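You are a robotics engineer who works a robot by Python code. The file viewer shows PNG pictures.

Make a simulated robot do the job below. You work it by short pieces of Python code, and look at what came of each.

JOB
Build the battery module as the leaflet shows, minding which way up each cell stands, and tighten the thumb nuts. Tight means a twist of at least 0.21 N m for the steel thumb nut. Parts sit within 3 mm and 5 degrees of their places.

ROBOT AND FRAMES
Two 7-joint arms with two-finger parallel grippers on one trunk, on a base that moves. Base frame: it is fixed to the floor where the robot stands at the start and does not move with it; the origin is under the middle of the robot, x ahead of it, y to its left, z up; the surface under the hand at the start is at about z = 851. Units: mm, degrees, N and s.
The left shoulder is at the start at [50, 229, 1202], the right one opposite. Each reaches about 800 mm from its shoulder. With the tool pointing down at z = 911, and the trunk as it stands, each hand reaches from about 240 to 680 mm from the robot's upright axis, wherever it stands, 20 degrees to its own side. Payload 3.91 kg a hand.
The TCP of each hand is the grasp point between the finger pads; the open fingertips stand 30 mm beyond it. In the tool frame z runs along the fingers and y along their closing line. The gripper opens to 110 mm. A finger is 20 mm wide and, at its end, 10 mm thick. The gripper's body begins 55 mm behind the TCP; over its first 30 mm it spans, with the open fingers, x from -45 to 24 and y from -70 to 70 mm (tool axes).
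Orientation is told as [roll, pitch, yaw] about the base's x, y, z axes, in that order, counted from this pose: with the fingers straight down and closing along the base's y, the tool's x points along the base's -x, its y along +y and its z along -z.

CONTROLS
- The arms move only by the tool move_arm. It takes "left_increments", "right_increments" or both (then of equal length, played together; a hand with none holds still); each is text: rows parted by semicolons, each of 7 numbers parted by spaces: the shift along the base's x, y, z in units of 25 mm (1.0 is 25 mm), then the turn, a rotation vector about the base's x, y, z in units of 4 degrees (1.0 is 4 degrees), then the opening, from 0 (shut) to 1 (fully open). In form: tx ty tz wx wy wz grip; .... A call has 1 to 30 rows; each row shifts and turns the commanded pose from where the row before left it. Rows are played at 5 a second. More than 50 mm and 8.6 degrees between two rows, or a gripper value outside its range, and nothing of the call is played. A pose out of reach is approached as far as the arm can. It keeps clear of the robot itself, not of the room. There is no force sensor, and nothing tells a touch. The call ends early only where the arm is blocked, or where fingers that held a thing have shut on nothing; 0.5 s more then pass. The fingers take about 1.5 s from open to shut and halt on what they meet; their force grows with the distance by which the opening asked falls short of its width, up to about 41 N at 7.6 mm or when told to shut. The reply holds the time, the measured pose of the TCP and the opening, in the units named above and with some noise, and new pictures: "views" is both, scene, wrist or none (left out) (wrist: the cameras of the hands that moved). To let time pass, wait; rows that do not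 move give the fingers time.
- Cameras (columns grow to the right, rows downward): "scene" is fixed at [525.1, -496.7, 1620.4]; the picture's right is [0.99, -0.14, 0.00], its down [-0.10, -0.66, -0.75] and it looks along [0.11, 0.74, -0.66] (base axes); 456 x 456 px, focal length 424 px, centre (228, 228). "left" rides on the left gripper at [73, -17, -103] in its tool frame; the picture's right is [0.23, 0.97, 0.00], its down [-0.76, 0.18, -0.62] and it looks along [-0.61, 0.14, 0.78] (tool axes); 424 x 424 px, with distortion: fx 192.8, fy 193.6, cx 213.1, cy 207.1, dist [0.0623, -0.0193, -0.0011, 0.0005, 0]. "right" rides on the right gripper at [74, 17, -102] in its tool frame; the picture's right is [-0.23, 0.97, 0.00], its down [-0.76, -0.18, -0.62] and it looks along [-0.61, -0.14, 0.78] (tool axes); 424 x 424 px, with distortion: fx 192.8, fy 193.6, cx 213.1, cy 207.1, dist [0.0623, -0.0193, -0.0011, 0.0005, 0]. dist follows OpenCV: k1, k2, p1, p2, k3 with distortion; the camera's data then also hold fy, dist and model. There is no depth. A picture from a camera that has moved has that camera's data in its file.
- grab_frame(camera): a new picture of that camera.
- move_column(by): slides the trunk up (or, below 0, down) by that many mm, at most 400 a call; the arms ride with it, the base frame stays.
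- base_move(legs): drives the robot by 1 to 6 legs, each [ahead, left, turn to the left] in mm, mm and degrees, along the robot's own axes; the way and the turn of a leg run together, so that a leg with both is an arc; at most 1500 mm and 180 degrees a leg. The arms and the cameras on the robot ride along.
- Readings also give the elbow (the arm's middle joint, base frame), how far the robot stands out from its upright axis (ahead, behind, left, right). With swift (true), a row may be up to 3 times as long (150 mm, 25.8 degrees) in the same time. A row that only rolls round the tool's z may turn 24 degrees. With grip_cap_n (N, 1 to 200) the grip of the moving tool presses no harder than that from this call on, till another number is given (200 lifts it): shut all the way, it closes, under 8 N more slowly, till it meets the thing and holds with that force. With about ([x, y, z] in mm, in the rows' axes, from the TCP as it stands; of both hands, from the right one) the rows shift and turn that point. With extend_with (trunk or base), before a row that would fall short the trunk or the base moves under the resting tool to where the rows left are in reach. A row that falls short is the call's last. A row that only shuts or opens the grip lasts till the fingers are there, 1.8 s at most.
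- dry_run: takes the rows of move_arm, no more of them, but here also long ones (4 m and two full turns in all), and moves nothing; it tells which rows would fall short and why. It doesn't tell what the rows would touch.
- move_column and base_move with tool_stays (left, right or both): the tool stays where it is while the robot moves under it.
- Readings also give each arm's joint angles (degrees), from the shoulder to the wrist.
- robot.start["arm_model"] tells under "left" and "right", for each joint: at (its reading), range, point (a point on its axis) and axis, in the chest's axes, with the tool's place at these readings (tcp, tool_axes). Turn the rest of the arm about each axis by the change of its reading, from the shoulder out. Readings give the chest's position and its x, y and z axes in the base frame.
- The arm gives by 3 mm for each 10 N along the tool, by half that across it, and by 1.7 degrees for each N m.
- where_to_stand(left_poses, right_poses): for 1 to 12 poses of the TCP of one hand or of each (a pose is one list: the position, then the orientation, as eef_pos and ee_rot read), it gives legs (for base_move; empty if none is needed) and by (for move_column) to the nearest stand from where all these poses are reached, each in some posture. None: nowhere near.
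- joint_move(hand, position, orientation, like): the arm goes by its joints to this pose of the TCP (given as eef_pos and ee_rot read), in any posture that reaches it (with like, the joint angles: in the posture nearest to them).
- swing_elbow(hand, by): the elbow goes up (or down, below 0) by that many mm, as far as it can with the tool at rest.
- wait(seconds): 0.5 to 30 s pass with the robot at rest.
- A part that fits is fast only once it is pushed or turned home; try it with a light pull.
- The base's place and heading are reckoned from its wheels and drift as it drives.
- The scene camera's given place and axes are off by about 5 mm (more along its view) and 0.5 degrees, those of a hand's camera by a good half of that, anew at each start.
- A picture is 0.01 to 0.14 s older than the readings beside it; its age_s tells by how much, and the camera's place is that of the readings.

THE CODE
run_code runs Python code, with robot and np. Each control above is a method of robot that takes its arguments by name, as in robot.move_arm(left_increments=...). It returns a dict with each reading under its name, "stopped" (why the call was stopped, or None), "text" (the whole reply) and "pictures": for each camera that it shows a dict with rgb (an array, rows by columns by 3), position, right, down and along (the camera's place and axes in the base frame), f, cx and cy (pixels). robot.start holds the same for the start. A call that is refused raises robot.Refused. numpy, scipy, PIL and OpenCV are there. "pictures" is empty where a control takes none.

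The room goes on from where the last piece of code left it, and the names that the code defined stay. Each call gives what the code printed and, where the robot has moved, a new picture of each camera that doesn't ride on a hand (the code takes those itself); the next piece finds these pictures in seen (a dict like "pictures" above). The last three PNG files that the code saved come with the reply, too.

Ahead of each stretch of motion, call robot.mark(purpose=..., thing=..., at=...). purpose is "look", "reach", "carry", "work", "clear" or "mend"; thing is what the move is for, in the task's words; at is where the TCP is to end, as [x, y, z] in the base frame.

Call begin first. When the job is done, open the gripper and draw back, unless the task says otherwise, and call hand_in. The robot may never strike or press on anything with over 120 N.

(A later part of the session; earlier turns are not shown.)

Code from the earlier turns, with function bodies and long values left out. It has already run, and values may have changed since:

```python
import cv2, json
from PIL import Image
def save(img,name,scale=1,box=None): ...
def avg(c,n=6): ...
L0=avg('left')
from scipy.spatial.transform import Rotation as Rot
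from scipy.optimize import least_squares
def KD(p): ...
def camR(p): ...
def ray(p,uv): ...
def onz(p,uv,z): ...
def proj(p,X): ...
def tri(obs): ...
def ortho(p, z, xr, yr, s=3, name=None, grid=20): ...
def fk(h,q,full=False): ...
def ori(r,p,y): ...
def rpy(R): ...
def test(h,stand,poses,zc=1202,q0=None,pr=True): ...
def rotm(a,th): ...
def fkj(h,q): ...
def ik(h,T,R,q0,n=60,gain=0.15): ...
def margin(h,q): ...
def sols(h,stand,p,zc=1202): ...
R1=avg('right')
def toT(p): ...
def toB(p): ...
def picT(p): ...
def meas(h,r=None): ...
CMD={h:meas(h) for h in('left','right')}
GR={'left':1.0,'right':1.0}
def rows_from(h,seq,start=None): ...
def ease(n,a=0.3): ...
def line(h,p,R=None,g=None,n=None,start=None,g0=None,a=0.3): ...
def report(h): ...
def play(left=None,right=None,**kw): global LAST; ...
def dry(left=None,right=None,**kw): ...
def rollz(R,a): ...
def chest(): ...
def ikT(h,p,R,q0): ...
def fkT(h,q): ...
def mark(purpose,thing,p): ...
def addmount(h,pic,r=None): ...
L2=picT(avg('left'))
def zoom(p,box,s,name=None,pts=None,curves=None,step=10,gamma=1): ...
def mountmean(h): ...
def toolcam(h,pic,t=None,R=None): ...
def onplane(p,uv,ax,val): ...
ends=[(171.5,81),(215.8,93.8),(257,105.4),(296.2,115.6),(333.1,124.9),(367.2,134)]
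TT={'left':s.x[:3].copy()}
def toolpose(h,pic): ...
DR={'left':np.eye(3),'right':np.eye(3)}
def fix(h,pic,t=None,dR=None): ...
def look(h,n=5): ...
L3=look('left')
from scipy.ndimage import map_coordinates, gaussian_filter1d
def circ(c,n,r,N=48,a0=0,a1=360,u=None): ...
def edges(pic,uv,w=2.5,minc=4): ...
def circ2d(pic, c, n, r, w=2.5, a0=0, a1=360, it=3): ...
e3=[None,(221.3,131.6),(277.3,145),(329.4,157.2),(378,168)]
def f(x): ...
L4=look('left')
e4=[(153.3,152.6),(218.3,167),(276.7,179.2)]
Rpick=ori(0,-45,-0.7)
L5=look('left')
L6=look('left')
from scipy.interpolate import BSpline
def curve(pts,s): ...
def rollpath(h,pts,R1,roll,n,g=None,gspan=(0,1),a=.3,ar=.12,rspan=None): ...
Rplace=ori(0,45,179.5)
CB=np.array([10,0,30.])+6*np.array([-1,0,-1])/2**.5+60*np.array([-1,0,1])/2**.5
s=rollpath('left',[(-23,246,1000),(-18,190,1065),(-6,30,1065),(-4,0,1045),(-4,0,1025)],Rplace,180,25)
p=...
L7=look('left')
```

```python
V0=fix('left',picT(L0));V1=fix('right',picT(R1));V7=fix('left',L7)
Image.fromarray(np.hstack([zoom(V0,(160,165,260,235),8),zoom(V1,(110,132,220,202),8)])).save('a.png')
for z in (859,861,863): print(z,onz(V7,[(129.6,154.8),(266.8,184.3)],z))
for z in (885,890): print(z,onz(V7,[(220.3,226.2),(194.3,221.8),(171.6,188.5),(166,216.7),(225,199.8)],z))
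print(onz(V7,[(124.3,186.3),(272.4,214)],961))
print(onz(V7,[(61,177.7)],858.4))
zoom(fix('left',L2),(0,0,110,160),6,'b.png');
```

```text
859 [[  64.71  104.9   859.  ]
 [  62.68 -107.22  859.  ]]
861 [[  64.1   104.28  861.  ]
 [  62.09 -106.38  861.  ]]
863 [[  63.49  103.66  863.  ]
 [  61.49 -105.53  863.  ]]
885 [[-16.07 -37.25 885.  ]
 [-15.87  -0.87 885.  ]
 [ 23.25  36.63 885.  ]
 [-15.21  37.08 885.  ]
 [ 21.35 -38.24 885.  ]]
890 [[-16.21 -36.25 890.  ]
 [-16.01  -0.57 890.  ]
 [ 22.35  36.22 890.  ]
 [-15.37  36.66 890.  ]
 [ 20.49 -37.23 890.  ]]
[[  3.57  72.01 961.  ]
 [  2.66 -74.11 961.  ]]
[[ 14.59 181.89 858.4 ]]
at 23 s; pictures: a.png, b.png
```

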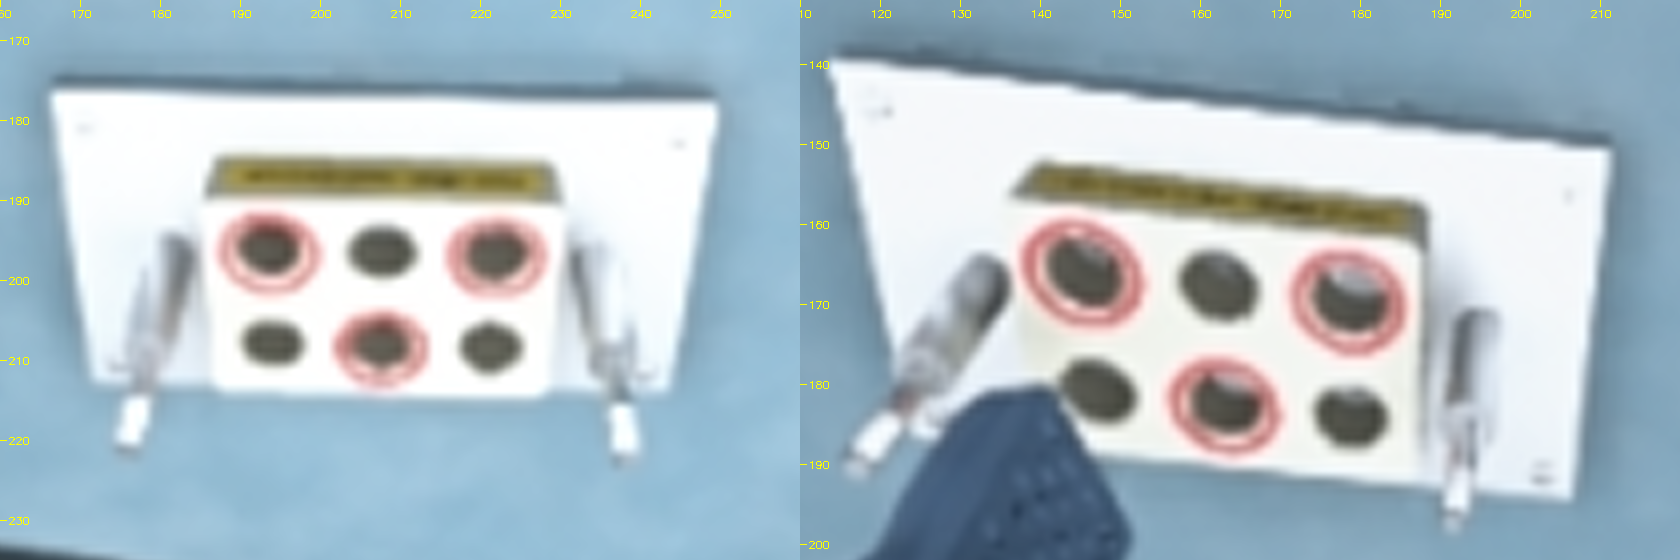

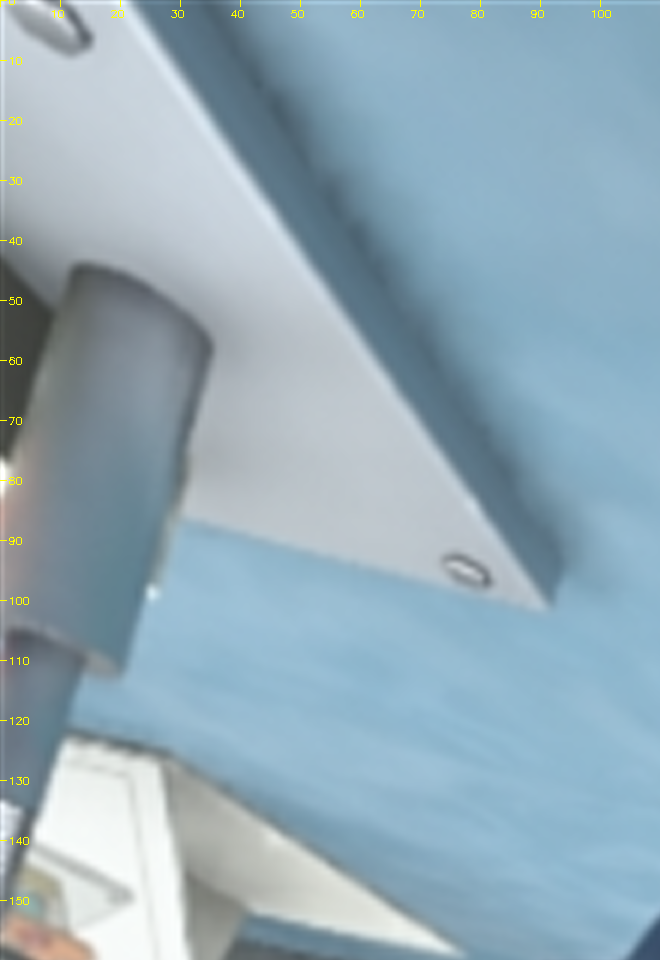

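```python
HOLES={'FL':(-1,1),'FM':(-1,0),'FR':(-1,-1),'BL':(1,1),'BM':(1,0),'BR':(1,-1)}
PAR=dict(cx=3,cy=-1,yaw=-.5,zt=887,px=19,py=37,a=60,b=105,zp=861,sy=73,zs=961,ba=38,bb=55,z0=851,
         tx=16,ty=308,tyaw=-.5,ta=45,tb=135,tz=857,cp=42,cz=868,ce=-19,scy=181)
def LM(P):
    Rz=rotm([0,0,1],np.radians(P['yaw']));c=np.array([P['cx'],P['cy'],0]);o={}
    for k,(i,j) in HOLES.items():
        o['h'+k]=c+Rz@[i*P['px'],j*P['py'],P['zt']]
        if j:
            o['p'+k]=c+Rz@[i*P['a'],j*P['b'],P['zp']];o['q'+k]=c+Rz@[i*P['a'],j*P['b'],P['z0']]
            o['bt'+k]=c+Rz@[i*P['ba'],j*P['bb'],P['zt']];o['bb'+k]=c+Rz@[i*P['ba'],j*P['bb'],P['zp']]
    o['sL']=c+Rz@[0,P['sy'],P['zs']];o['sR']=c+Rz@[0,-P['sy'],P['zs']]
    Rz=rotm([0,0,1],np.radians(P['tyaw']));c=np.array([P['tx'],P['ty'],0])
    for k,(i,j) in HOLES.items():
        if j:o['t'+k]=c+Rz@[i*P['ta'],j*P['tb'],P['tz']];o['u'+k]=c+Rz@[i*P['ta'],j*P['tb'],P['z0']]
    for k in range(6):o['c%d'%k]=c+Rz@[P['ce']-16,(k-2.5)*P['cp'],P['cz']]
    o['sc']=c+Rz@[0,P['scy']-308,P['tz']+.7]
    return o
VIEWS=[('left',picT(L0),True,dict(pFR=(166.3,176.3),pFL=(249.7,177.5),pBR=(171.5,212.5),pBL=(243.4,213.7),hFR=(193.7,196.1),hFM=(207.8,196.4),hFL=(222,196.7),hBR=(194,207.9),hBM=(207.6,208.1),hBL=(221.3,208.4),sR=(175.7,221.3),sL=(238,222.2),btFR=(185.4,189.8),btFL=(230.3,190.4),bbFR=(187,184.5),bbFL=(228.8,185.2))),
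('right',picT(R1),False,dict(pFR=(113.6,139),pFL=(211.3,150.5),pBL=(206.6,194.2),hFR=(145.5,165.8),hFM=(162.3,167.6),hFL=(178.7,169.5),hBR=(147.2,180.8),hBM=(163.2,182.3),hBL=(178.8,184),sR=(117.3,190.5),sL=(191.6,197.3),btFR=(136.2,156.4),btFL=(188.3,162.3),bbFR=(139.6,152),bbFL=(188,157.3))),
('left',L2,False,dict(pBL=(91.5,101.5),qBL=(94,93.5),uFR=(138.3,43.5),tFR=(137,49.2),tBR=(151.5,111.7),sc=(152,89.7),uFL=(403.5,121.3),tFL=(403.5,125.7),**{'c%d'%k:ends[k] for k in range(6)})),
('left',L3,False,dict(uFR=(110.5,66.3),tFR=(108.5,74.3),tBR=(139,141.3),sc=(136.5,121),**{'c%d'%k:e3[k] for k in range(5)})),
('left',L4,False,{'c%d'%k:e4[k] for k in range(3)}),
('left',L7,False,dict(pBL=(129.6,154.8),pBR=(266.8,184.3),hFR=(220.3,226.2),hFM=(194.3,221.8),hBL=(171.6,188.5),hFL=(166,216.7),sL=(124.3,186.3),sR=(272.4,214),sc=(60.8,177.5),tBR=(76.3,147.4),tFR=(60.2,211.3)))]
def tweak(h,pic,t,w,dp,dw,fs=1):
    q=fix(h,pic,t,Rot.from_rotvec(np.radians(w)).as_matrix());Rw=Rot.from_rotvec(np.radians(dw)).as_matrix()
    q['position']=q['position']+dp
    for k in('right','down','along'):q[k]=Rw@q[k]
    q['f']=pic['f']*fs;q['fy']=pic['fy']*fs
    return q
TF={h:TT[h].copy() for h in TT}
keys=list(PAR)
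def unpack(x):
    P=dict(zip(keys,x));y=x[len(keys):];return P,{'left':y[0:7],'right':y[7:14]},y[14:].reshape(-1,6)
def resid(x,pr=False):
    P,cm,dv=unpack(x);lm=LM(P);out=[]
    for (h,pic,pre,ob),d in zip(VIEWS,dv):
        q=tweak(h,pic,TF[h]+cm[h][:3],cm[h][3:6],d[:3],d[3:],1+cm[h][6]/100)
        e=proj(q,[lm[k] for k in ob])-list(ob.values());out+=list(e.ravel()/.3)
        if pr:print(h,np.abs(e).mean().round(2),np.abs(e).max().round(2),d)
        out+=list(d/([5,5,1,.1,.1,.5] if pre else [.5,.5,.5,.08,.08,.08]))
    for h in cm: out+=list(cm[h]/[1,1,1,.3,.3,.3,.7])
    return np.array(out)
x0=np.r_[list(PAR.values()),np.zeros(14+6*len(VIEWS))]
sol=least_squares(resid,x0,loss='soft_l1');P_,cm,dv=unpack(sol.x);resid(sol.x,True)
sd=np.sqrt(np.diag(np.linalg.inv(sol.jac.T@sol.jac)))
print({k:(round(float(v),2),round(float(s_),2)) for (k,v),s_ in zip(P_.items(),sd)});print(cm,sd[len(keys):len(keys)+7])
```

```text
left 0.16 0.66 [ 3.17  0.66  0.62  0.   -0.02 -0.34]
right 0.16 1.09 [-0.    0.01  0.03 -0.   -0.   -0.01]
left 0.18 0.69 [ 0.24  0.13 -0.05  0.07 -0.    0.  ]
left 0.13 0.47 [-0.57 -0.04  0.07 -0.06  0.03  0.04]
left 0.06 0.11 [ 0.24 -0.18 -0.1   0.    0.   -0.01]
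left 0.28 1.22 [-0.08  0.06 -0.08  0.02  0.02 -0.01]
{'cx': (1.48, 1.0), 'cy': (-0.03, 0.74), 'yaw': (-0.78, 0.16), 'zt': (890.37, 1.39), 'px': (18.84, 0.22), 'py': (36.15, 0.31), 'a': (58.8, 0.39), 'b': (103.6, 0.55), 'zp': (864.2, 1.34), 'sy': (71.39, 0.48), 'zs': (963.91, 1.28), 'ba': (37.37, 0.48), 'bb': (53.79, 0.48), 'z0': (853.22, 1.24), 'tx': (16.84, 1.15), 'ty': (308.55, 1.09), 'tyaw': (-0.94, 0.21), 'ta': (44.45, 0.34), 'tb': (135.05, 0.87), 'tz': (858.38, 1.22), 'cp': (42.33, 0.34), 'cz': (868.45, 1.12), 'ce': (-17.47, 0.79), 'scy': (179.6, 0.86)}
{'left': array([-0.56, -0.62, -0.15, -0.19,  0.05,  0.33,  0.17]), 'right': array([-0.  ,  0.04, -0.1 , -0.03, -0.08,  0.09, -0.04])} [0.8  0.83 0.97 0.14 0.15 0.11 0.39]
at 23 s; pictures: none, as the robot has not moved
```

```python
def adopt():
    for h in cm:
        TT[h]=TF[h]+cm[h][:3];DR[h]=Rot.from_rotvec(np.radians(cm[h][3:6])).as_matrix()
adopt();HP=dict(P_)
def cellpose(pic,red=True,pr=True):
    q=fix('left',pic);p,R=toolpose('left',pic)
    ax=R@np.array([-1,0,1])/2**.5
    top=p+R@(CB)-ax*68.5;r=10.5 if red else 9.4
    for i in range(2):
        c=circ2d(q,top,ax,r,2.5 if i==0 else 1.2)
        d=ray(q,c[0])[0];top=q['position']+d*np.linalg.norm(top-q['position'])
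    bot=top+ax*69;u=R@np.array([-1,0,-1])/2**.5
    # bottom rim: the arc that shows beyond the body
    uv=proj(q,circ(bot,ax,10.3,30,-75,15,u=u));
    if uv[:,0].mean()<proj(q,bot)[0,0]: uv=proj(q,circ(bot,ax,10.3,30,-15,75,u=u))
    E,N,ok=edges(q,uv,2.5)
    s=least_squares(lambda x:((uv+x-E)*N).sum(1)[ok],[0,0],loss='cauchy',f_scale=.2)
    b2=q['position']+ray(q,proj(q,bot)[0]+s.x)[0]*np.linalg.norm(bot-q['position'])
    if pr: print(' cell top',top,'scale',round(c[1],3),'px',c[0],'| bottom nominal',bot,'seen',b2,'shift px',s.x,'| top in tool',R.T@(top-p))
    return top,bot,b2
for q in (L5,L6,L7): top,bot,b2=cellpose(q)
lm=LM(HP);print(lm['hBM'])
p,R=toolpose('left',L7)
Rplace=ori(0,45.2,179.2)
tg=np.r_[lm['hBM'][:2],HP['zt']+12]-Rplace@(R.T@(bot-p));print(tg)
```

```text
cell top [-15.34 246.78 869.09] scale 0.999 px [215.32 167.43] | bottom nominal [ 53.65 245.88 868.91] seen [ 53.71 245.83 869.16] shift px [-0.09  0.24] | top in tool [11.06 -0.11 19.41]
 cell top [-18.06 247.72 891.61] scale 0.996 px [215.49 167.57] | bottom nominal [ 50.94 246.89 891.3 ] seen [ 50.93 246.89 891.26] shift px [ 0.01 -0.04] | top in tool [11.01  0.03 19.37]
 cell top [  18.34   -0.54 1020.93] scale 0.956 px [215.66 166.58] | bottom nominal [ 18.12  -0.55 951.93] seen [ 17.54  -0.63 951.81] shift px [-0.02  0.58] | top in tool [11.6   0.   19.67]
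[ 20.32  -0.29 890.37]
[ -2.05   0.03 977.  ]
at 23 s; pictures: none, as the robot has not moved
```

```python
play(left=line('left',tg-[0,0,1.5],Rplace,n=6))
L8=look('left');top,bot,b2=cellpose(L8)
def overlay(pic,box,s,name,d=(0,0,0),cell=None,h='left'):
    q=fix(h,pic);lm=LM(HP);cs=[]
    for k in HOLES:
        cs.append(proj(q,circ(lm['h'+k]+d,(0,0,1),11.3)))
    cs.append(proj(q,np.array([lm[k] for k in('pFL','pBL','pBR','pFR','pFL')])+d))
    if cell is not None:
        for c in cell: cs.append(proj(q,circ(c,(0,0,1),10.5)))
    return zoom(q,box,s,name,pts=proj(q,np.array([lm['sL'],lm['sR']])+d),curves=cs)
overlay(L8,(80,130,320,250),7,'a.png',cell=(top,bot));zoom(L8,(140,140,260,250),9,'b.png');
```

```text
left t 24.4 pos [ -2.53  -1.82 974.7 ] rpy [  0.3  45.3 179.4] open 19.6 err [-0.48 -1.84 -0.8 ] [-0.21 -0.1  -0.01] 
  q [97.1, 1.1, -114.9, 90.7, 46.2, -56.5, -87.0] chest [36.3, 293.0, 1200.3] stopped None
 by camera pose: [ -3.16  -1.08 974.24] [  0.31  45.3  179.39] err [-1.11 -1.11 -1.25] [-0.22 -0.09 -0.03]
 cell top [ 18.98  -1.39 968.65] scale 0.962 px [215.59 166.55] | bottom nominal [ 19.34  -1.66 899.66] seen [ 17.35  -1.58 899.21] shift px [-0.41  1.94] | top in tool [11.61 -0.04 19.67]
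at 24 s; pictures: scene, a.png, b.png
```

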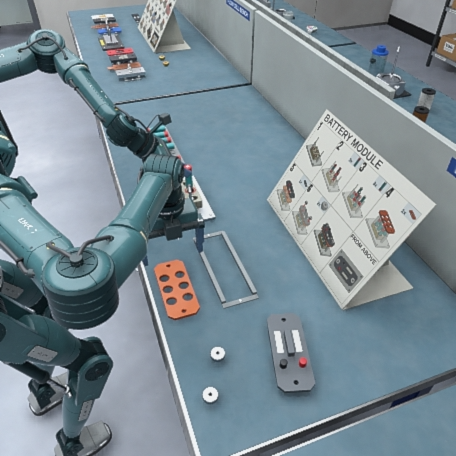

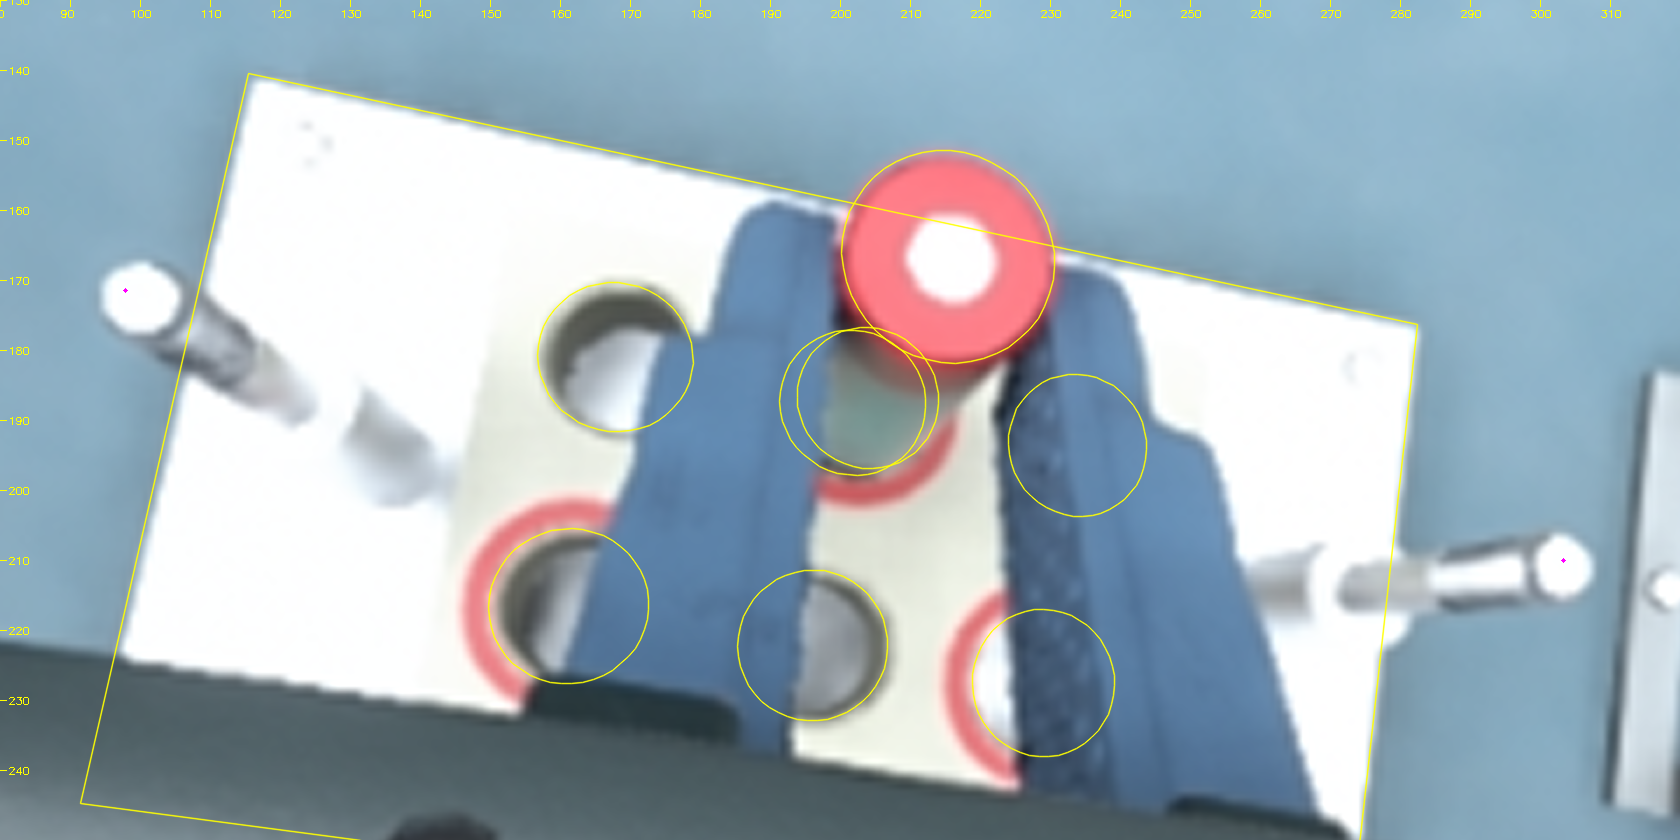

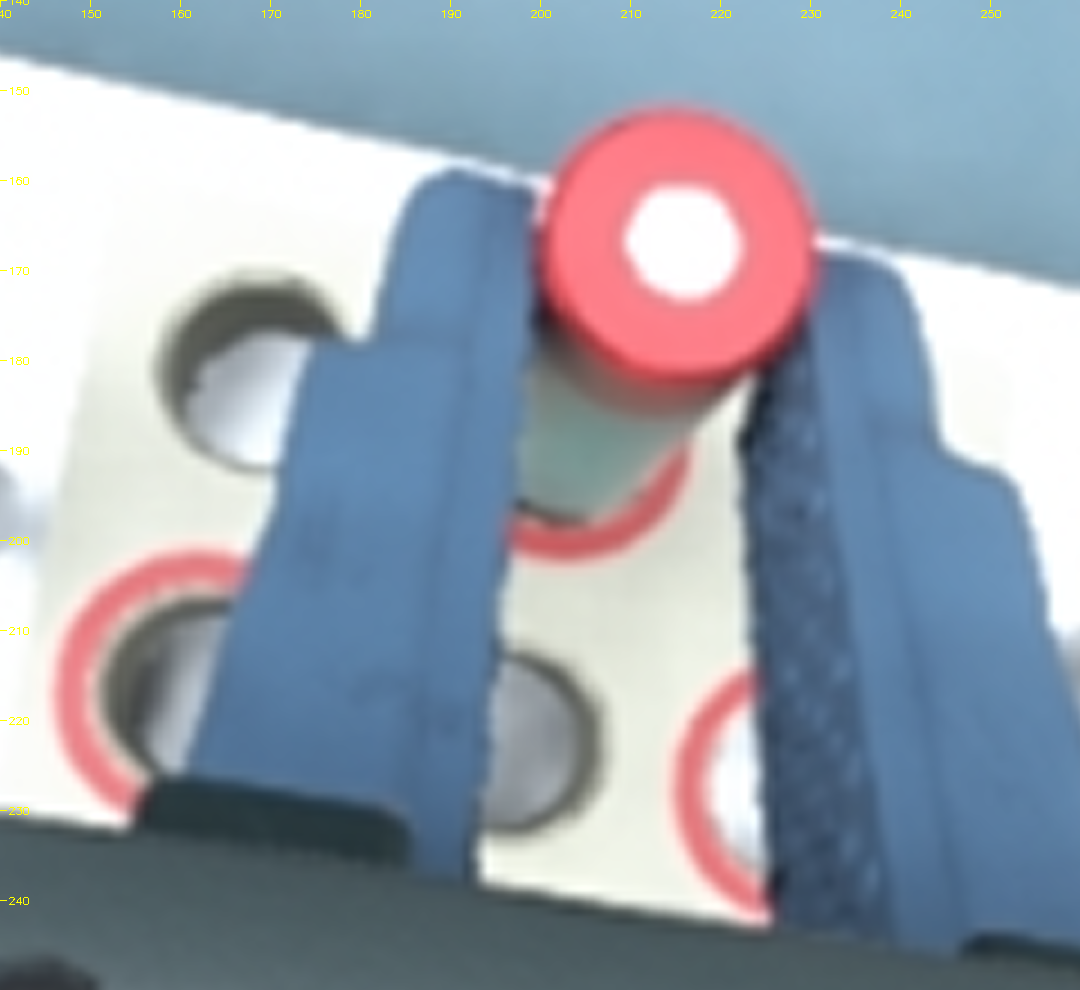

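```python
MASK=np.zeros((424,424),np.uint8)
for poly in ([(184,160),(190,157),(200,158),(198,200),(194.5,240),(150,240),(154,225),(160,224),(171,190),(173,177),(181,177)],
             [(230,166),(240,168),(245,188),(253,192),(270,250),(224.3,250),(223,210),(221,188)],
             [(0,213),(96,223),(155,231),(194,237),(226,242),(274,249),(424,270),(424,424),(0,424)],
             [(197,170),(230,170),(226,182),(209,196.5),(204,198),(197,197)]):
    cv2.fillPoly(MASK,[np.int32(np.round(poly))],1)
cv2.circle(MASK,(215,167),17,1,-1)
def ringpts(q,c,r=14.5,w=3.6,mask=None):
    mask=MASK if mask is None else mask
    uv=proj(q,circ(c,(0,0,1),r,72));t=np.gradient(uv,axis=0);n=np.c_[t[:,1],-t[:,0]];n/=np.linalg.norm(n,axis=1,keepdims=True)
    s=np.arange(-w,w+.01,.2);P=uv[:,None,:]+s[None,:,None]*n[:,None,:]
    im=q['rgb'].astype(float);red=im[...,0]-im[...,1]
    pr=map_coordinates(red,[P[...,1],P[...,0]],order=1);m=map_coordinates(mask,[P[...,1],P[...,0]],order=0)
    wgt=np.maximum(pr-.4*pr.max(1,keepdims=True),0);ok=(pr.max(1)>45)&((m*(np.abs(s)<2.2)).max(1)==0)&(wgt[:,0]==0)&(wgt[:,-1]==0)
    off=(wgt*s).sum(1)/(wgt.sum(1)+1e-9)
    return (uv+off[:,None]*n)[ok]
def blob(q,uv,r=7):
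    x,y=int(round(uv[0])),int(round(uv[1]));g=q['rgb'].min(2).astype(float)
    return g[y-r:y+r+1,x-r:x+r+1]
def ringctr(pic,ks):
    q=fix('left',pic);lm=LM(HP);Ps={k:onz(q,ringpts(q,lm['h'+k]),HP['zt'])[:,:2] for k in ks}
    f=lambda x:np.concatenate([np.linalg.norm(Ps[k]-x[1+2*i:3+2*i],axis=1)-x[0] for i,k in enumerate(ks)])
    s=least_squares(f,np.r_[14.5,np.ravel([lm['h'+k][:2] for k in ks])],loss='soft_l1',f_scale=.1);print(s.x,[len(Ps[k]) for k in ks],np.abs(s.fun).mean())
    return {'h'+k:tuple(proj(q,np.r_[s.x[1+2*i:3+2*i],HP['zt']])[0]) for i,k in enumerate(ks)}
o7=ringctr(L7,['FL','FR','BM']);o8=ringctr(L8,['FL','FR','BM']);print(o7,o8)
VIEWS[5][3].update(o7)
VIEWS.append(('left',L8,False,dict(pBL=(116.2,141.3),pBR=(282.2,176.4),sL=(100,172.4),sR=(303.2,211),hBL=(168.4,181.4),hFM=(196.3,222.3),**o8)))
def BA():
    global sol,P_,cm,dv,HP
    x0=np.r_[sol.x,np.zeros(len(keys)+14+6*len(VIEWS)-len(sol.x))]
    sol=least_squares(resid,x0,loss='soft_l1');P_,cm,dv=unpack(sol.x);resid(sol.x,True)
    sd=np.sqrt(np.diag(np.linalg.inv(sol.jac.T@sol.jac)))
    print({k:(round(float(v),2),round(float(s_),2)) for (k,v),s_ in zip(P_.items(),sd)});print(cm,sd[len(keys):len(keys)+7]);adopt();HP=dict(P_)
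BA()
```

```text
[ 14.07 -16.47  36.   -17.67 -35.87  20.89  -0.72] [21, 41, 14] 0.02329984380657048
[ 14.12 -16.97  35.34 -18.   -36.19  20.38  -1.17] [19, 22, 10] 0.025283609939707193
{'hFL': (np.float64(166.7586360100588), np.float64(216.9159241840563)), 'hFR': (np.float64(220.4006136616421), np.float64(226.23410514250506)), 'hBM': (np.float64(199.27358241724906), np.float64(193.76630887306032))} {'hFL': (np.float64(162.29469633292217), np.float64(216.71957794940366)), 'hFR': (np.float64(229.28800693579154), np.float64(227.611181468437)), 'hBM': (np.float64(202.67507490405407), np.float64(187.5136986417984))}
left 0.15 0.65 [ 3.31 -0.34  0.51 -0.   -0.01 -0.35]
right 0.16 1.1 [-0.02 -0.01  0.02 -0.   -0.   -0.01]
left 0.17 0.74 [ 0.22  0.1  -0.04  0.07  0.   -0.  ]
left 0.13 0.49 [-0.51 -0.02  0.02 -0.06  0.03  0.05]
left 0.06 0.13 [ 0.27 -0.16 -0.18  0.    0.   -0.01]
left 0.24 1.25 [-0.14 -0.16 -0.49  0.02  0.04 -0.  ]
left 0.18 0.52 [ 0.04  0.28  0.68 -0.01  0.01 -0.  ]
{'cx': (1.87, 0.92), 'cy': (-0.58, 0.69), 'yaw': (-0.74, 0.14), 'zt': (889.62, 1.27), 'px': (18.95, 0.16), 'py': (36.12, 0.25), 'a': (58.92, 0.36), 'b': (103.81, 0.54), 'zp': (863.36, 1.22), 'sy': (71.68, 0.47), 'zs': (963.13, 1.16), 'ba': (37.47, 0.47), 'bb': (53.91, 0.47), 'z0': (852.51, 1.18), 'tx': (16.86, 1.09), 'ty': (308.69, 1.06), 'tyaw': (-0.85, 0.19), 'ta': (44.58, 0.33), 'tb': (135.37, 0.85), 'tz': (857.68, 1.16), 'cp': (42.42, 0.34), 'cz': (867.84, 1.08), 'ce': (-17.69, 0.76), 'scy': (179.29, 0.85)}
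{'left': array([ 0.05, -0.9 , -0.1 , -0.24,  0.13,  0.31,  0.15]), 'right': array([ 0.09, -0.  , -0.07, -0.02, -0.11,  0.06, -0.05])} [0.67 0.77 0.96 0.12 0.13 0.1  0.38]
at 24 s; pictures: none, as the robot has not moved
```

```python
def inhand(pic,red=True):
    top,bot,b2=cellpose(pic,red);p,R=toolpose('left',pic);return R.T@(top-p),R.T@(b2-p)
def holderoff(pic,ks=('FL','FR','BM'),extra={}):
    q=fix('left',pic);lm=LM(HP);U={k:ringpts(q,lm['h'+k],14.15) for k in ks};U={k:u for k,u in U.items() if len(u)>3}
    def f(x):
        o=[np.linalg.norm(onz(q,U[k],HP['zt']+x[2])[:,:2]-lm['h'+k][:2]-x[:2],axis=1)-14.15 for k in U]
        o+=[(proj(q,lm[k]+x)[0]-extra[k]) for k in extra]
        return np.concatenate(o+[x*[.02,.02,.1]])
    s=least_squares(f,np.zeros(3),loss='soft_l1',f_scale=.15);print(' holder off',s.x,{k:len(U[k]) for k in U},np.abs(s.fun).mean().round(3));return s.x
def offset(pic,k,**kw):
    d=holderoff(pic,**kw);p,R=toolpose('left',pic);h=LM(HP)['h'+k]+d
    t,b=p+R@IH[0],p+R@IH[1];print(' foot-socket',b-h,'top-socket',t-h);return b-h
IH=inhand(L6);print(IH)
offset(L7,'BM');d=offset(L8,'BM')
```

```text
cell top [-18.22 247.66 891.11] scale 0.998 px [215.51 167.56] | bottom nominal [ 50.77 246.83 890.8 ] seen [ 50.78 246.92 890.85] shift px [0.08 0.06] | top in tool [11.47 -0.03 19.6 ]
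(array([11.47, -0.03, 19.6 ]), array([-37.36,   0.07,  68.36]))
 holder off [0.3  0.2  0.09] {'FL': 21, 'FR': 41, 'BM': 14} 0.071
 foot-socket [-3.19  0.01 62.17] top-socket [ -2.91   0.11 131.17]
 holder off [ 0.08 -0.2  -0.88] {'FL': 31, 'FR': 21, 'BM': 9} 0.066
 foot-socket [-1.76 -0.75 10.86] top-socket [-2.06 -0.38 79.86]
at 24 s; pictures: none, as the robot has not moved
```

```python
play(left=line('left',CMD['left'][0]+[1.9,.65,-7.5],n=3))
L9=look('left');d=offset(L9,'BM');zoom(L9,(140,140,260,250),9,'b.png');
```

```text
left t 25.3 pos [ -0.36  -0.74 967.1 ] rpy [  0.2  45.2 179.2] open 19.6 err [-0.21 -1.42 -0.9 ] [-0.14  0.   -0.14] 
  q [96.2, 1.0, -115.4, 89.9, 45.2, -56.0, -86.8] chest [36.3, 292.9, 1200.3] stopped None
 by camera pose: [ -1.2    0.28 967.71] [  0.26  45.23 179.34] err [-1.04 -0.39 -0.29] [-0.18 -0.03 -0.05]
 holder off [ 0.26 -0.14  0.22] {'FL': 28, 'FR': 15, 'BM': 19} 0.07
 foot-socket [-0.05  0.6   3.21] top-socket [-0.27  0.92 72.21]
at 25 s; pictures: scene, b.png
```

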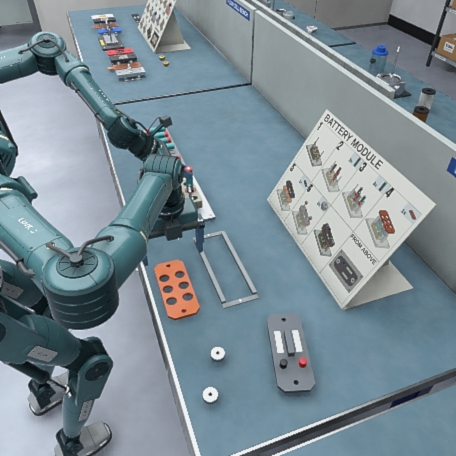

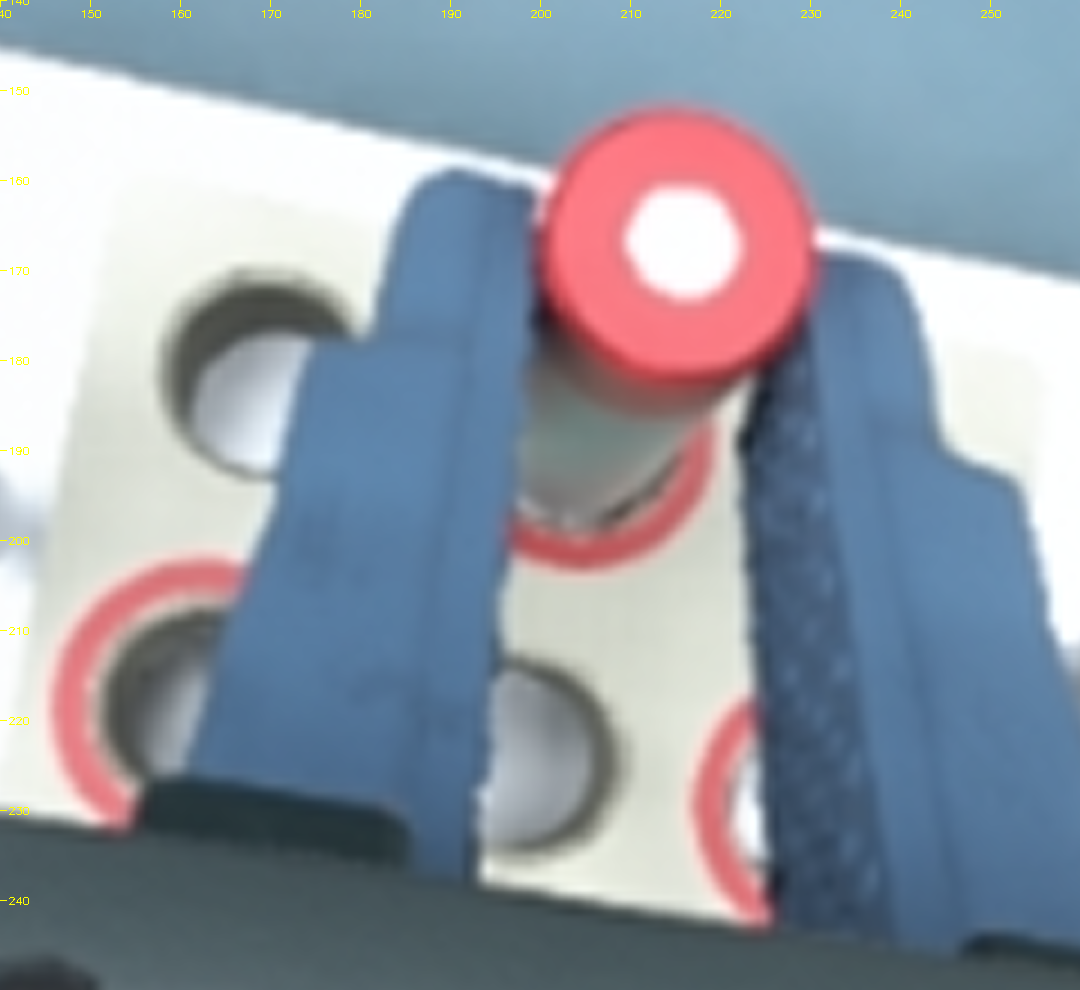

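```python
play(left=line('left',CMD['left'][0]+[0,-.4,-10],n=3))
La=look('left');d=offset(La,'BM')
if toolpose('left',La)[0][2]-CMD['left'][0][2]<1.2:
    play(left=line('left',CMD['left'][0]+[-d[0]*.7,-d[1]*.7,-26.3-d[2]-1.5],n=5))
    Lb=look('left');d=offset(Lb,'BM')
    Image.fromarray(np.hstack([zoom(q,(140,140,260,250),7) for q in (La,Lb)])).save('a.png')
else: zoom(La,(140,140,260,250),9,'b.png')
```

```text
left t 26.3 pos [ -0.23  -1.08 956.8 ] rpy [  0.6  45.4 179.5] open 19.6 err [-0.07 -1.35 -1.2 ] [-0.42 -0.2  -0.13] 
  q [94.8, 0.8, -116.0, 89.3, 43.5, -55.5, -85.9] chest [36.5, 292.9, 1200.3] stopped None
 by camera pose: [ -0.04  -0.03 955.86] [  0.55  45.48 179.45] err [ 0.11 -0.31 -2.13] [-0.39 -0.27 -0.14]
 holder off [ 1.33  0.01 -0.61] {'FL': 19, 'FR': 7, 'BM': 10} 0.072
 foot-socket [ 0.35 -0.16 -7.71] top-socket [-0.17  0.4  61.29]
left t 27.6 pos [ -0.93   0.91 938.9 ] rpy [  0.6  45.4 179.4] open 19.6 err [-0.53  0.52  0.99] [-0.42 -0.19 -0.23] 
  q [92.6, 0.2, -117.0, 87.8, 41.4, -54.7, -85.0] chest [36.2, 292.7, 1200.4] stopped None
 by camera pose: [ -0.86  -0.36 939.23] [  0.54  45.39 179.29] err [-0.47 -0.75  1.32] [-0.38 -0.18 -0.3 ]
 holder off [ 0.28 -0.55  1.88] {'FL': 31, 'BM': 8} 0.046
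 foot-socket [  0.46   0.01 -26.87] top-socket [ 0.05  0.57 42.13]
at 28 s; pictures: scene, a.png
```

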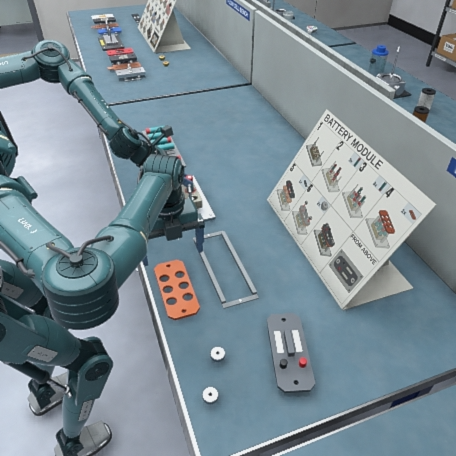

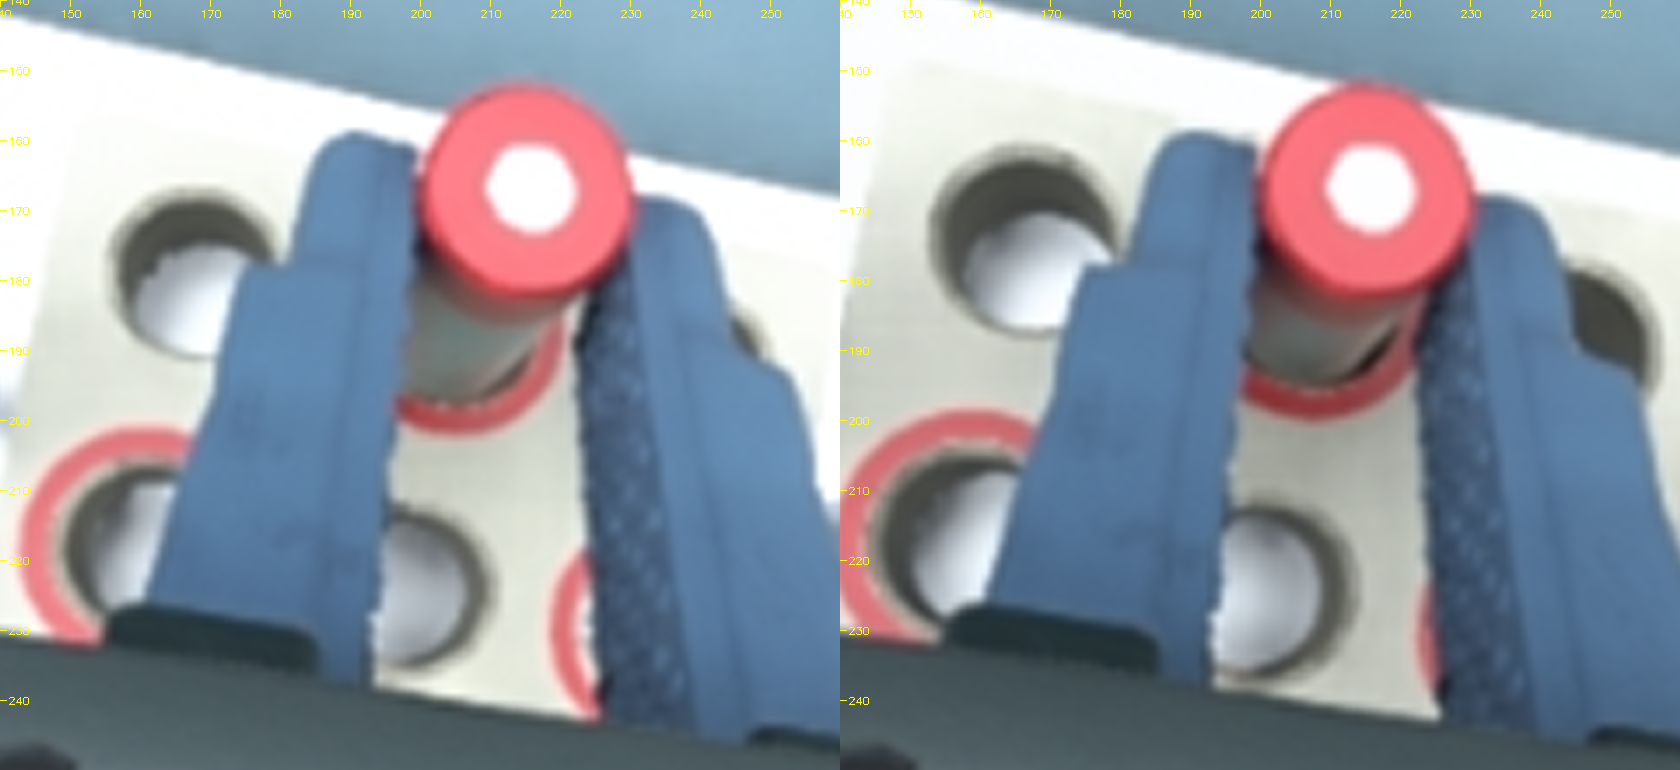

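```python
mark('work','press the first cell home',CMD['left'][0])
play(left=line('left',CMD['left'][0]+[0,0,-3],n=2))
Lc=look('left');d=offset(Lc,'BM')
Image.fromarray(np.hstack([zoom(q,(60,110,340,250),3) for q in (Lb,Lc)])).save('a.png')
```

```text
left t 28.2 pos [ -0.19   0.55 936.5 ] rpy [  0.3  45.3 179.4] open 19.6 err [0.21 0.16 1.59] [-0.21 -0.1  -0.01] 
  q [92.4, 0.0, -117.1, 87.5, 41.3, -54.8, -85.0] chest [36.1, 292.8, 1200.4] stopped None
 by camera pose: [ -0.61  -1.14 936.37] [  0.34  45.35 179.38] err [-0.21 -1.53  1.46] [-0.24 -0.14 -0.06]
 holder off [ 0.49 -1.11  0.58] {'FL': 18, 'BM': 7} 0.02
 foot-socket [  0.46   0.08 -28.45] top-socket [ 0.1   0.46 40.55]
at 28 s; pictures: scene, a.png
```

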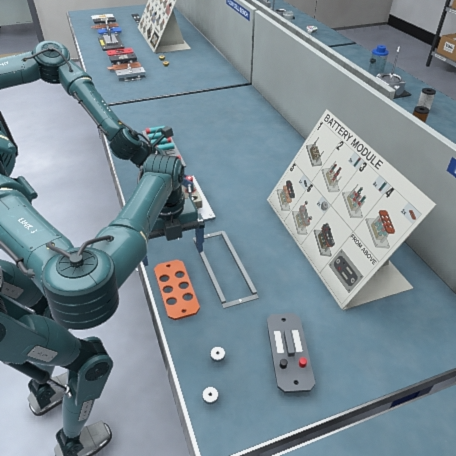

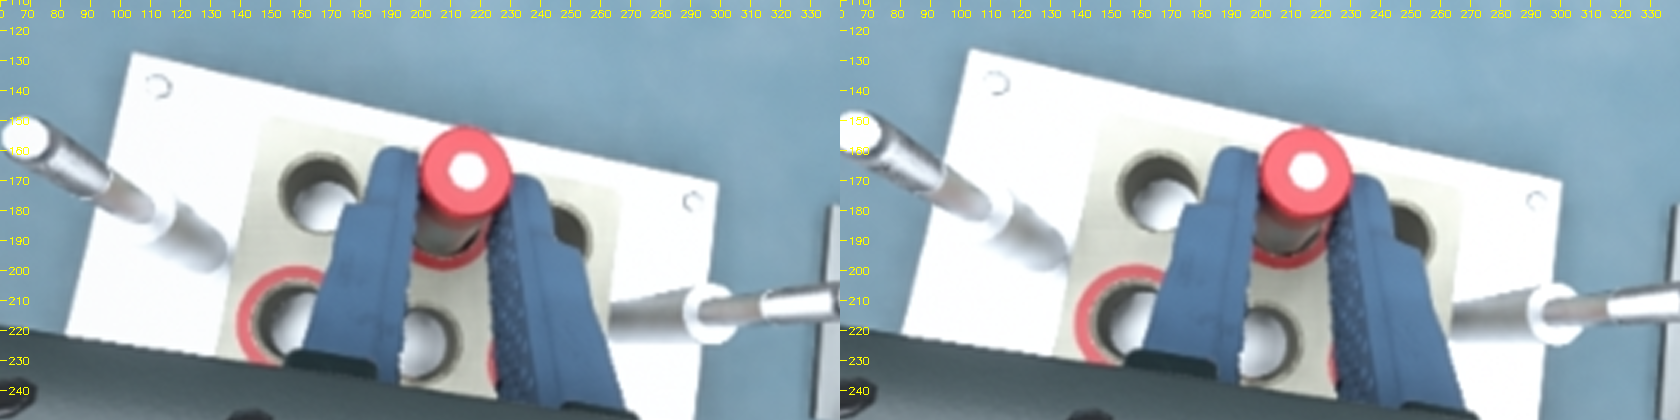

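```python
q=fix('left',Lc);lm=LM(HP);dd=np.array([.49,-1.11,.58])
cs=[proj(q,circ(lm['hBL']+dd-[0,0,z],(0,0,1),r)) for z,r in((0,12.2),(1.3,11),(26,11),(32,11))]
a=zoom(Lc,(148,155,188,195),20,curves=cs);b=zoom(Lc,(148,155,188,195),20)
Image.fromarray(np.hstack([a,b])).save('a.png')
zoom(Lc,(0,80,424,260),4,'b.png');
V7=fix('left',L7);ortho(V7,868,(-40,70),(170,240),8,'c.png',10);
```

```text
at 28 s; pictures: a.png, b.png, c.png
```

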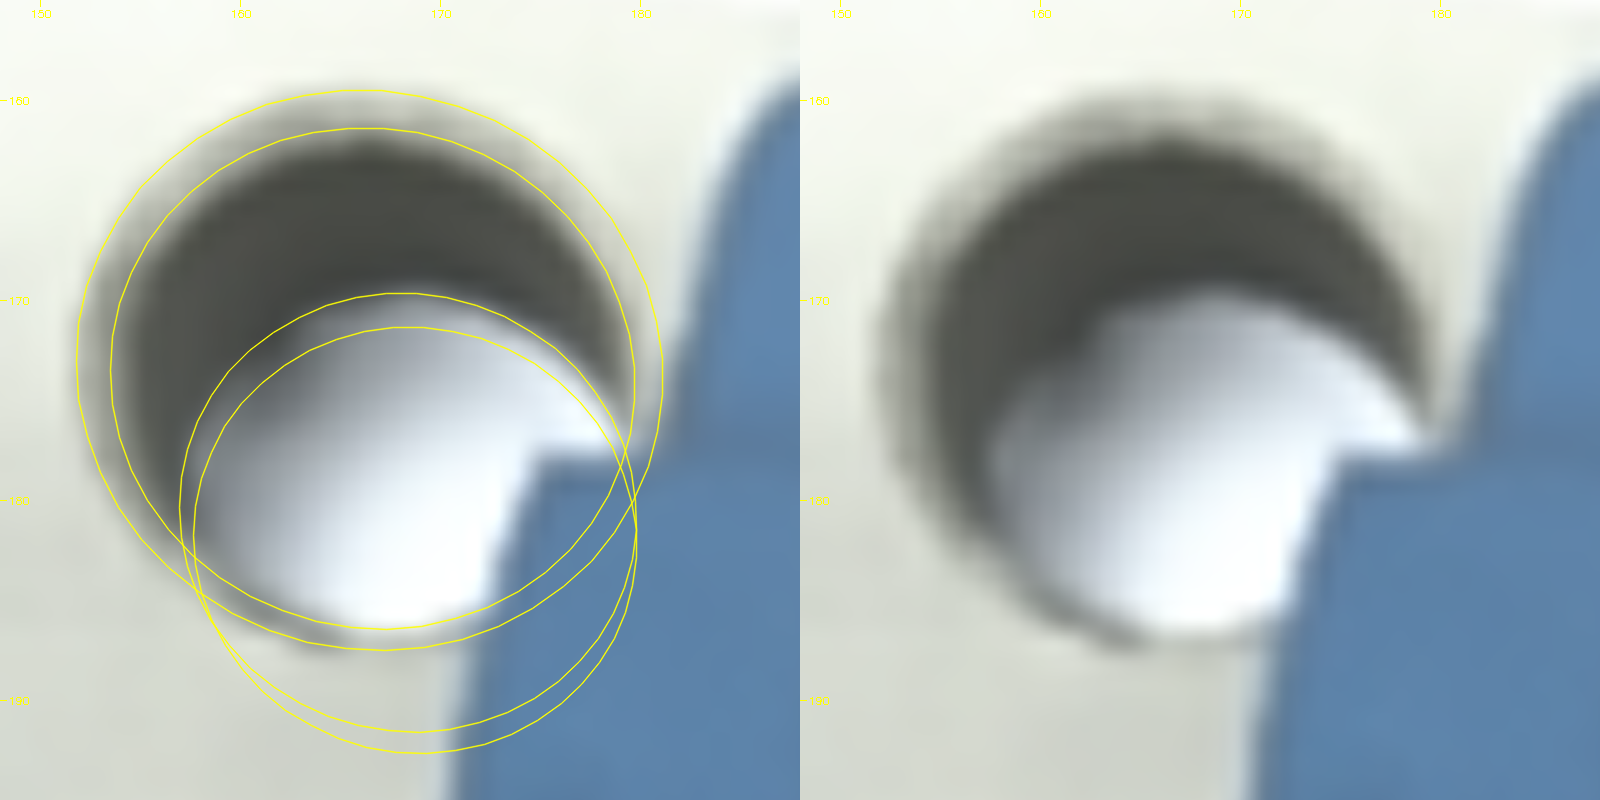

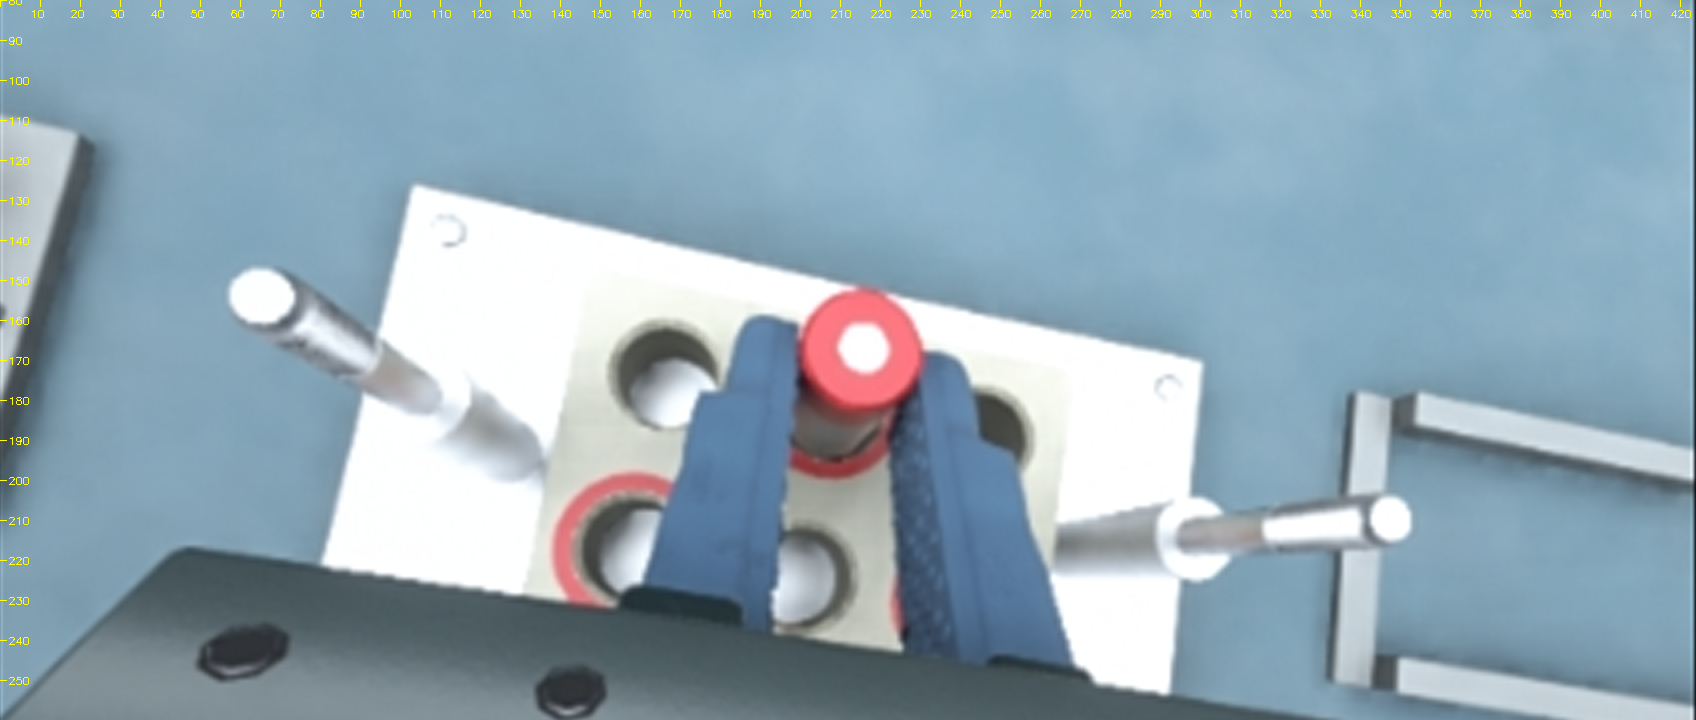

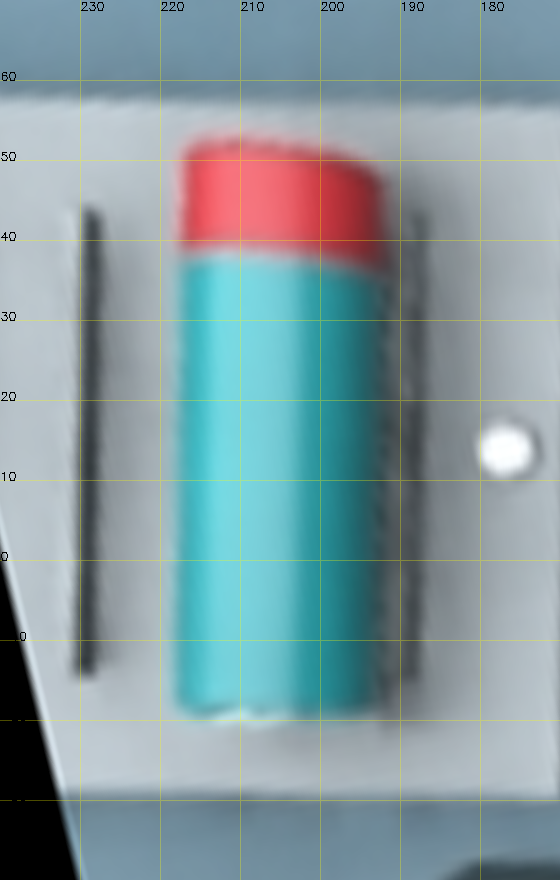

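```python
def button(pic,c=(215.8,166.8)):
    g=pic['rgb'][...,1].astype(float);y,x=np.mgrid[:424,:424];m=((x-c[0])**2+(y-c[1])**2<10**2)
    lo=np.percentile(g[m],20);hi=np.percentile(g[m],90);w=np.clip((g-lo-8)/(hi-lo-16),0,1)*m
    return (w*x).sum()/w.sum(),(w*y).sum()/w.sum(),(w.sum()/np.pi)**.5
mark('clear','let go of the first cell',CMD['left'][0])
play(left=[(CMD['left'][0],CMD['left'][1],29/110)])
Ld=look('left')
for q in (L8,La,Lb,Lc,Ld): print(np.array(button(q)))
Image.fromarray(np.vstack([zoom(q,(40,130,370,250),4) for q in (Lc,Ld)])).save('a.png')
```

```text
left t 28.9 pos [ -0.78   0.16 936.6 ] rpy [  0.1  44.9 179.3] open 28.2 err [-0.39 -0.23  1.69] [-0.07  0.3   0.03] 
  q [92.4, 0.0, -117.2, 87.3, 41.9, -54.7, -85.5] chest [36.1, 292.9, 1200.3] stopped None
 by camera pose: [ -1.     0.83 935.35] [  0.07  44.92 179.25] err [-0.6   0.44  0.44] [-0.04  0.28  0.  ]
[215.89 166.88   6.34]
[215.89 166.87   6.33]
[215.89 166.88   6.24]
[215.89 166.86   6.28]
[218.05 166.35   6.33]
at 29 s; pictures: scene, a.png
```

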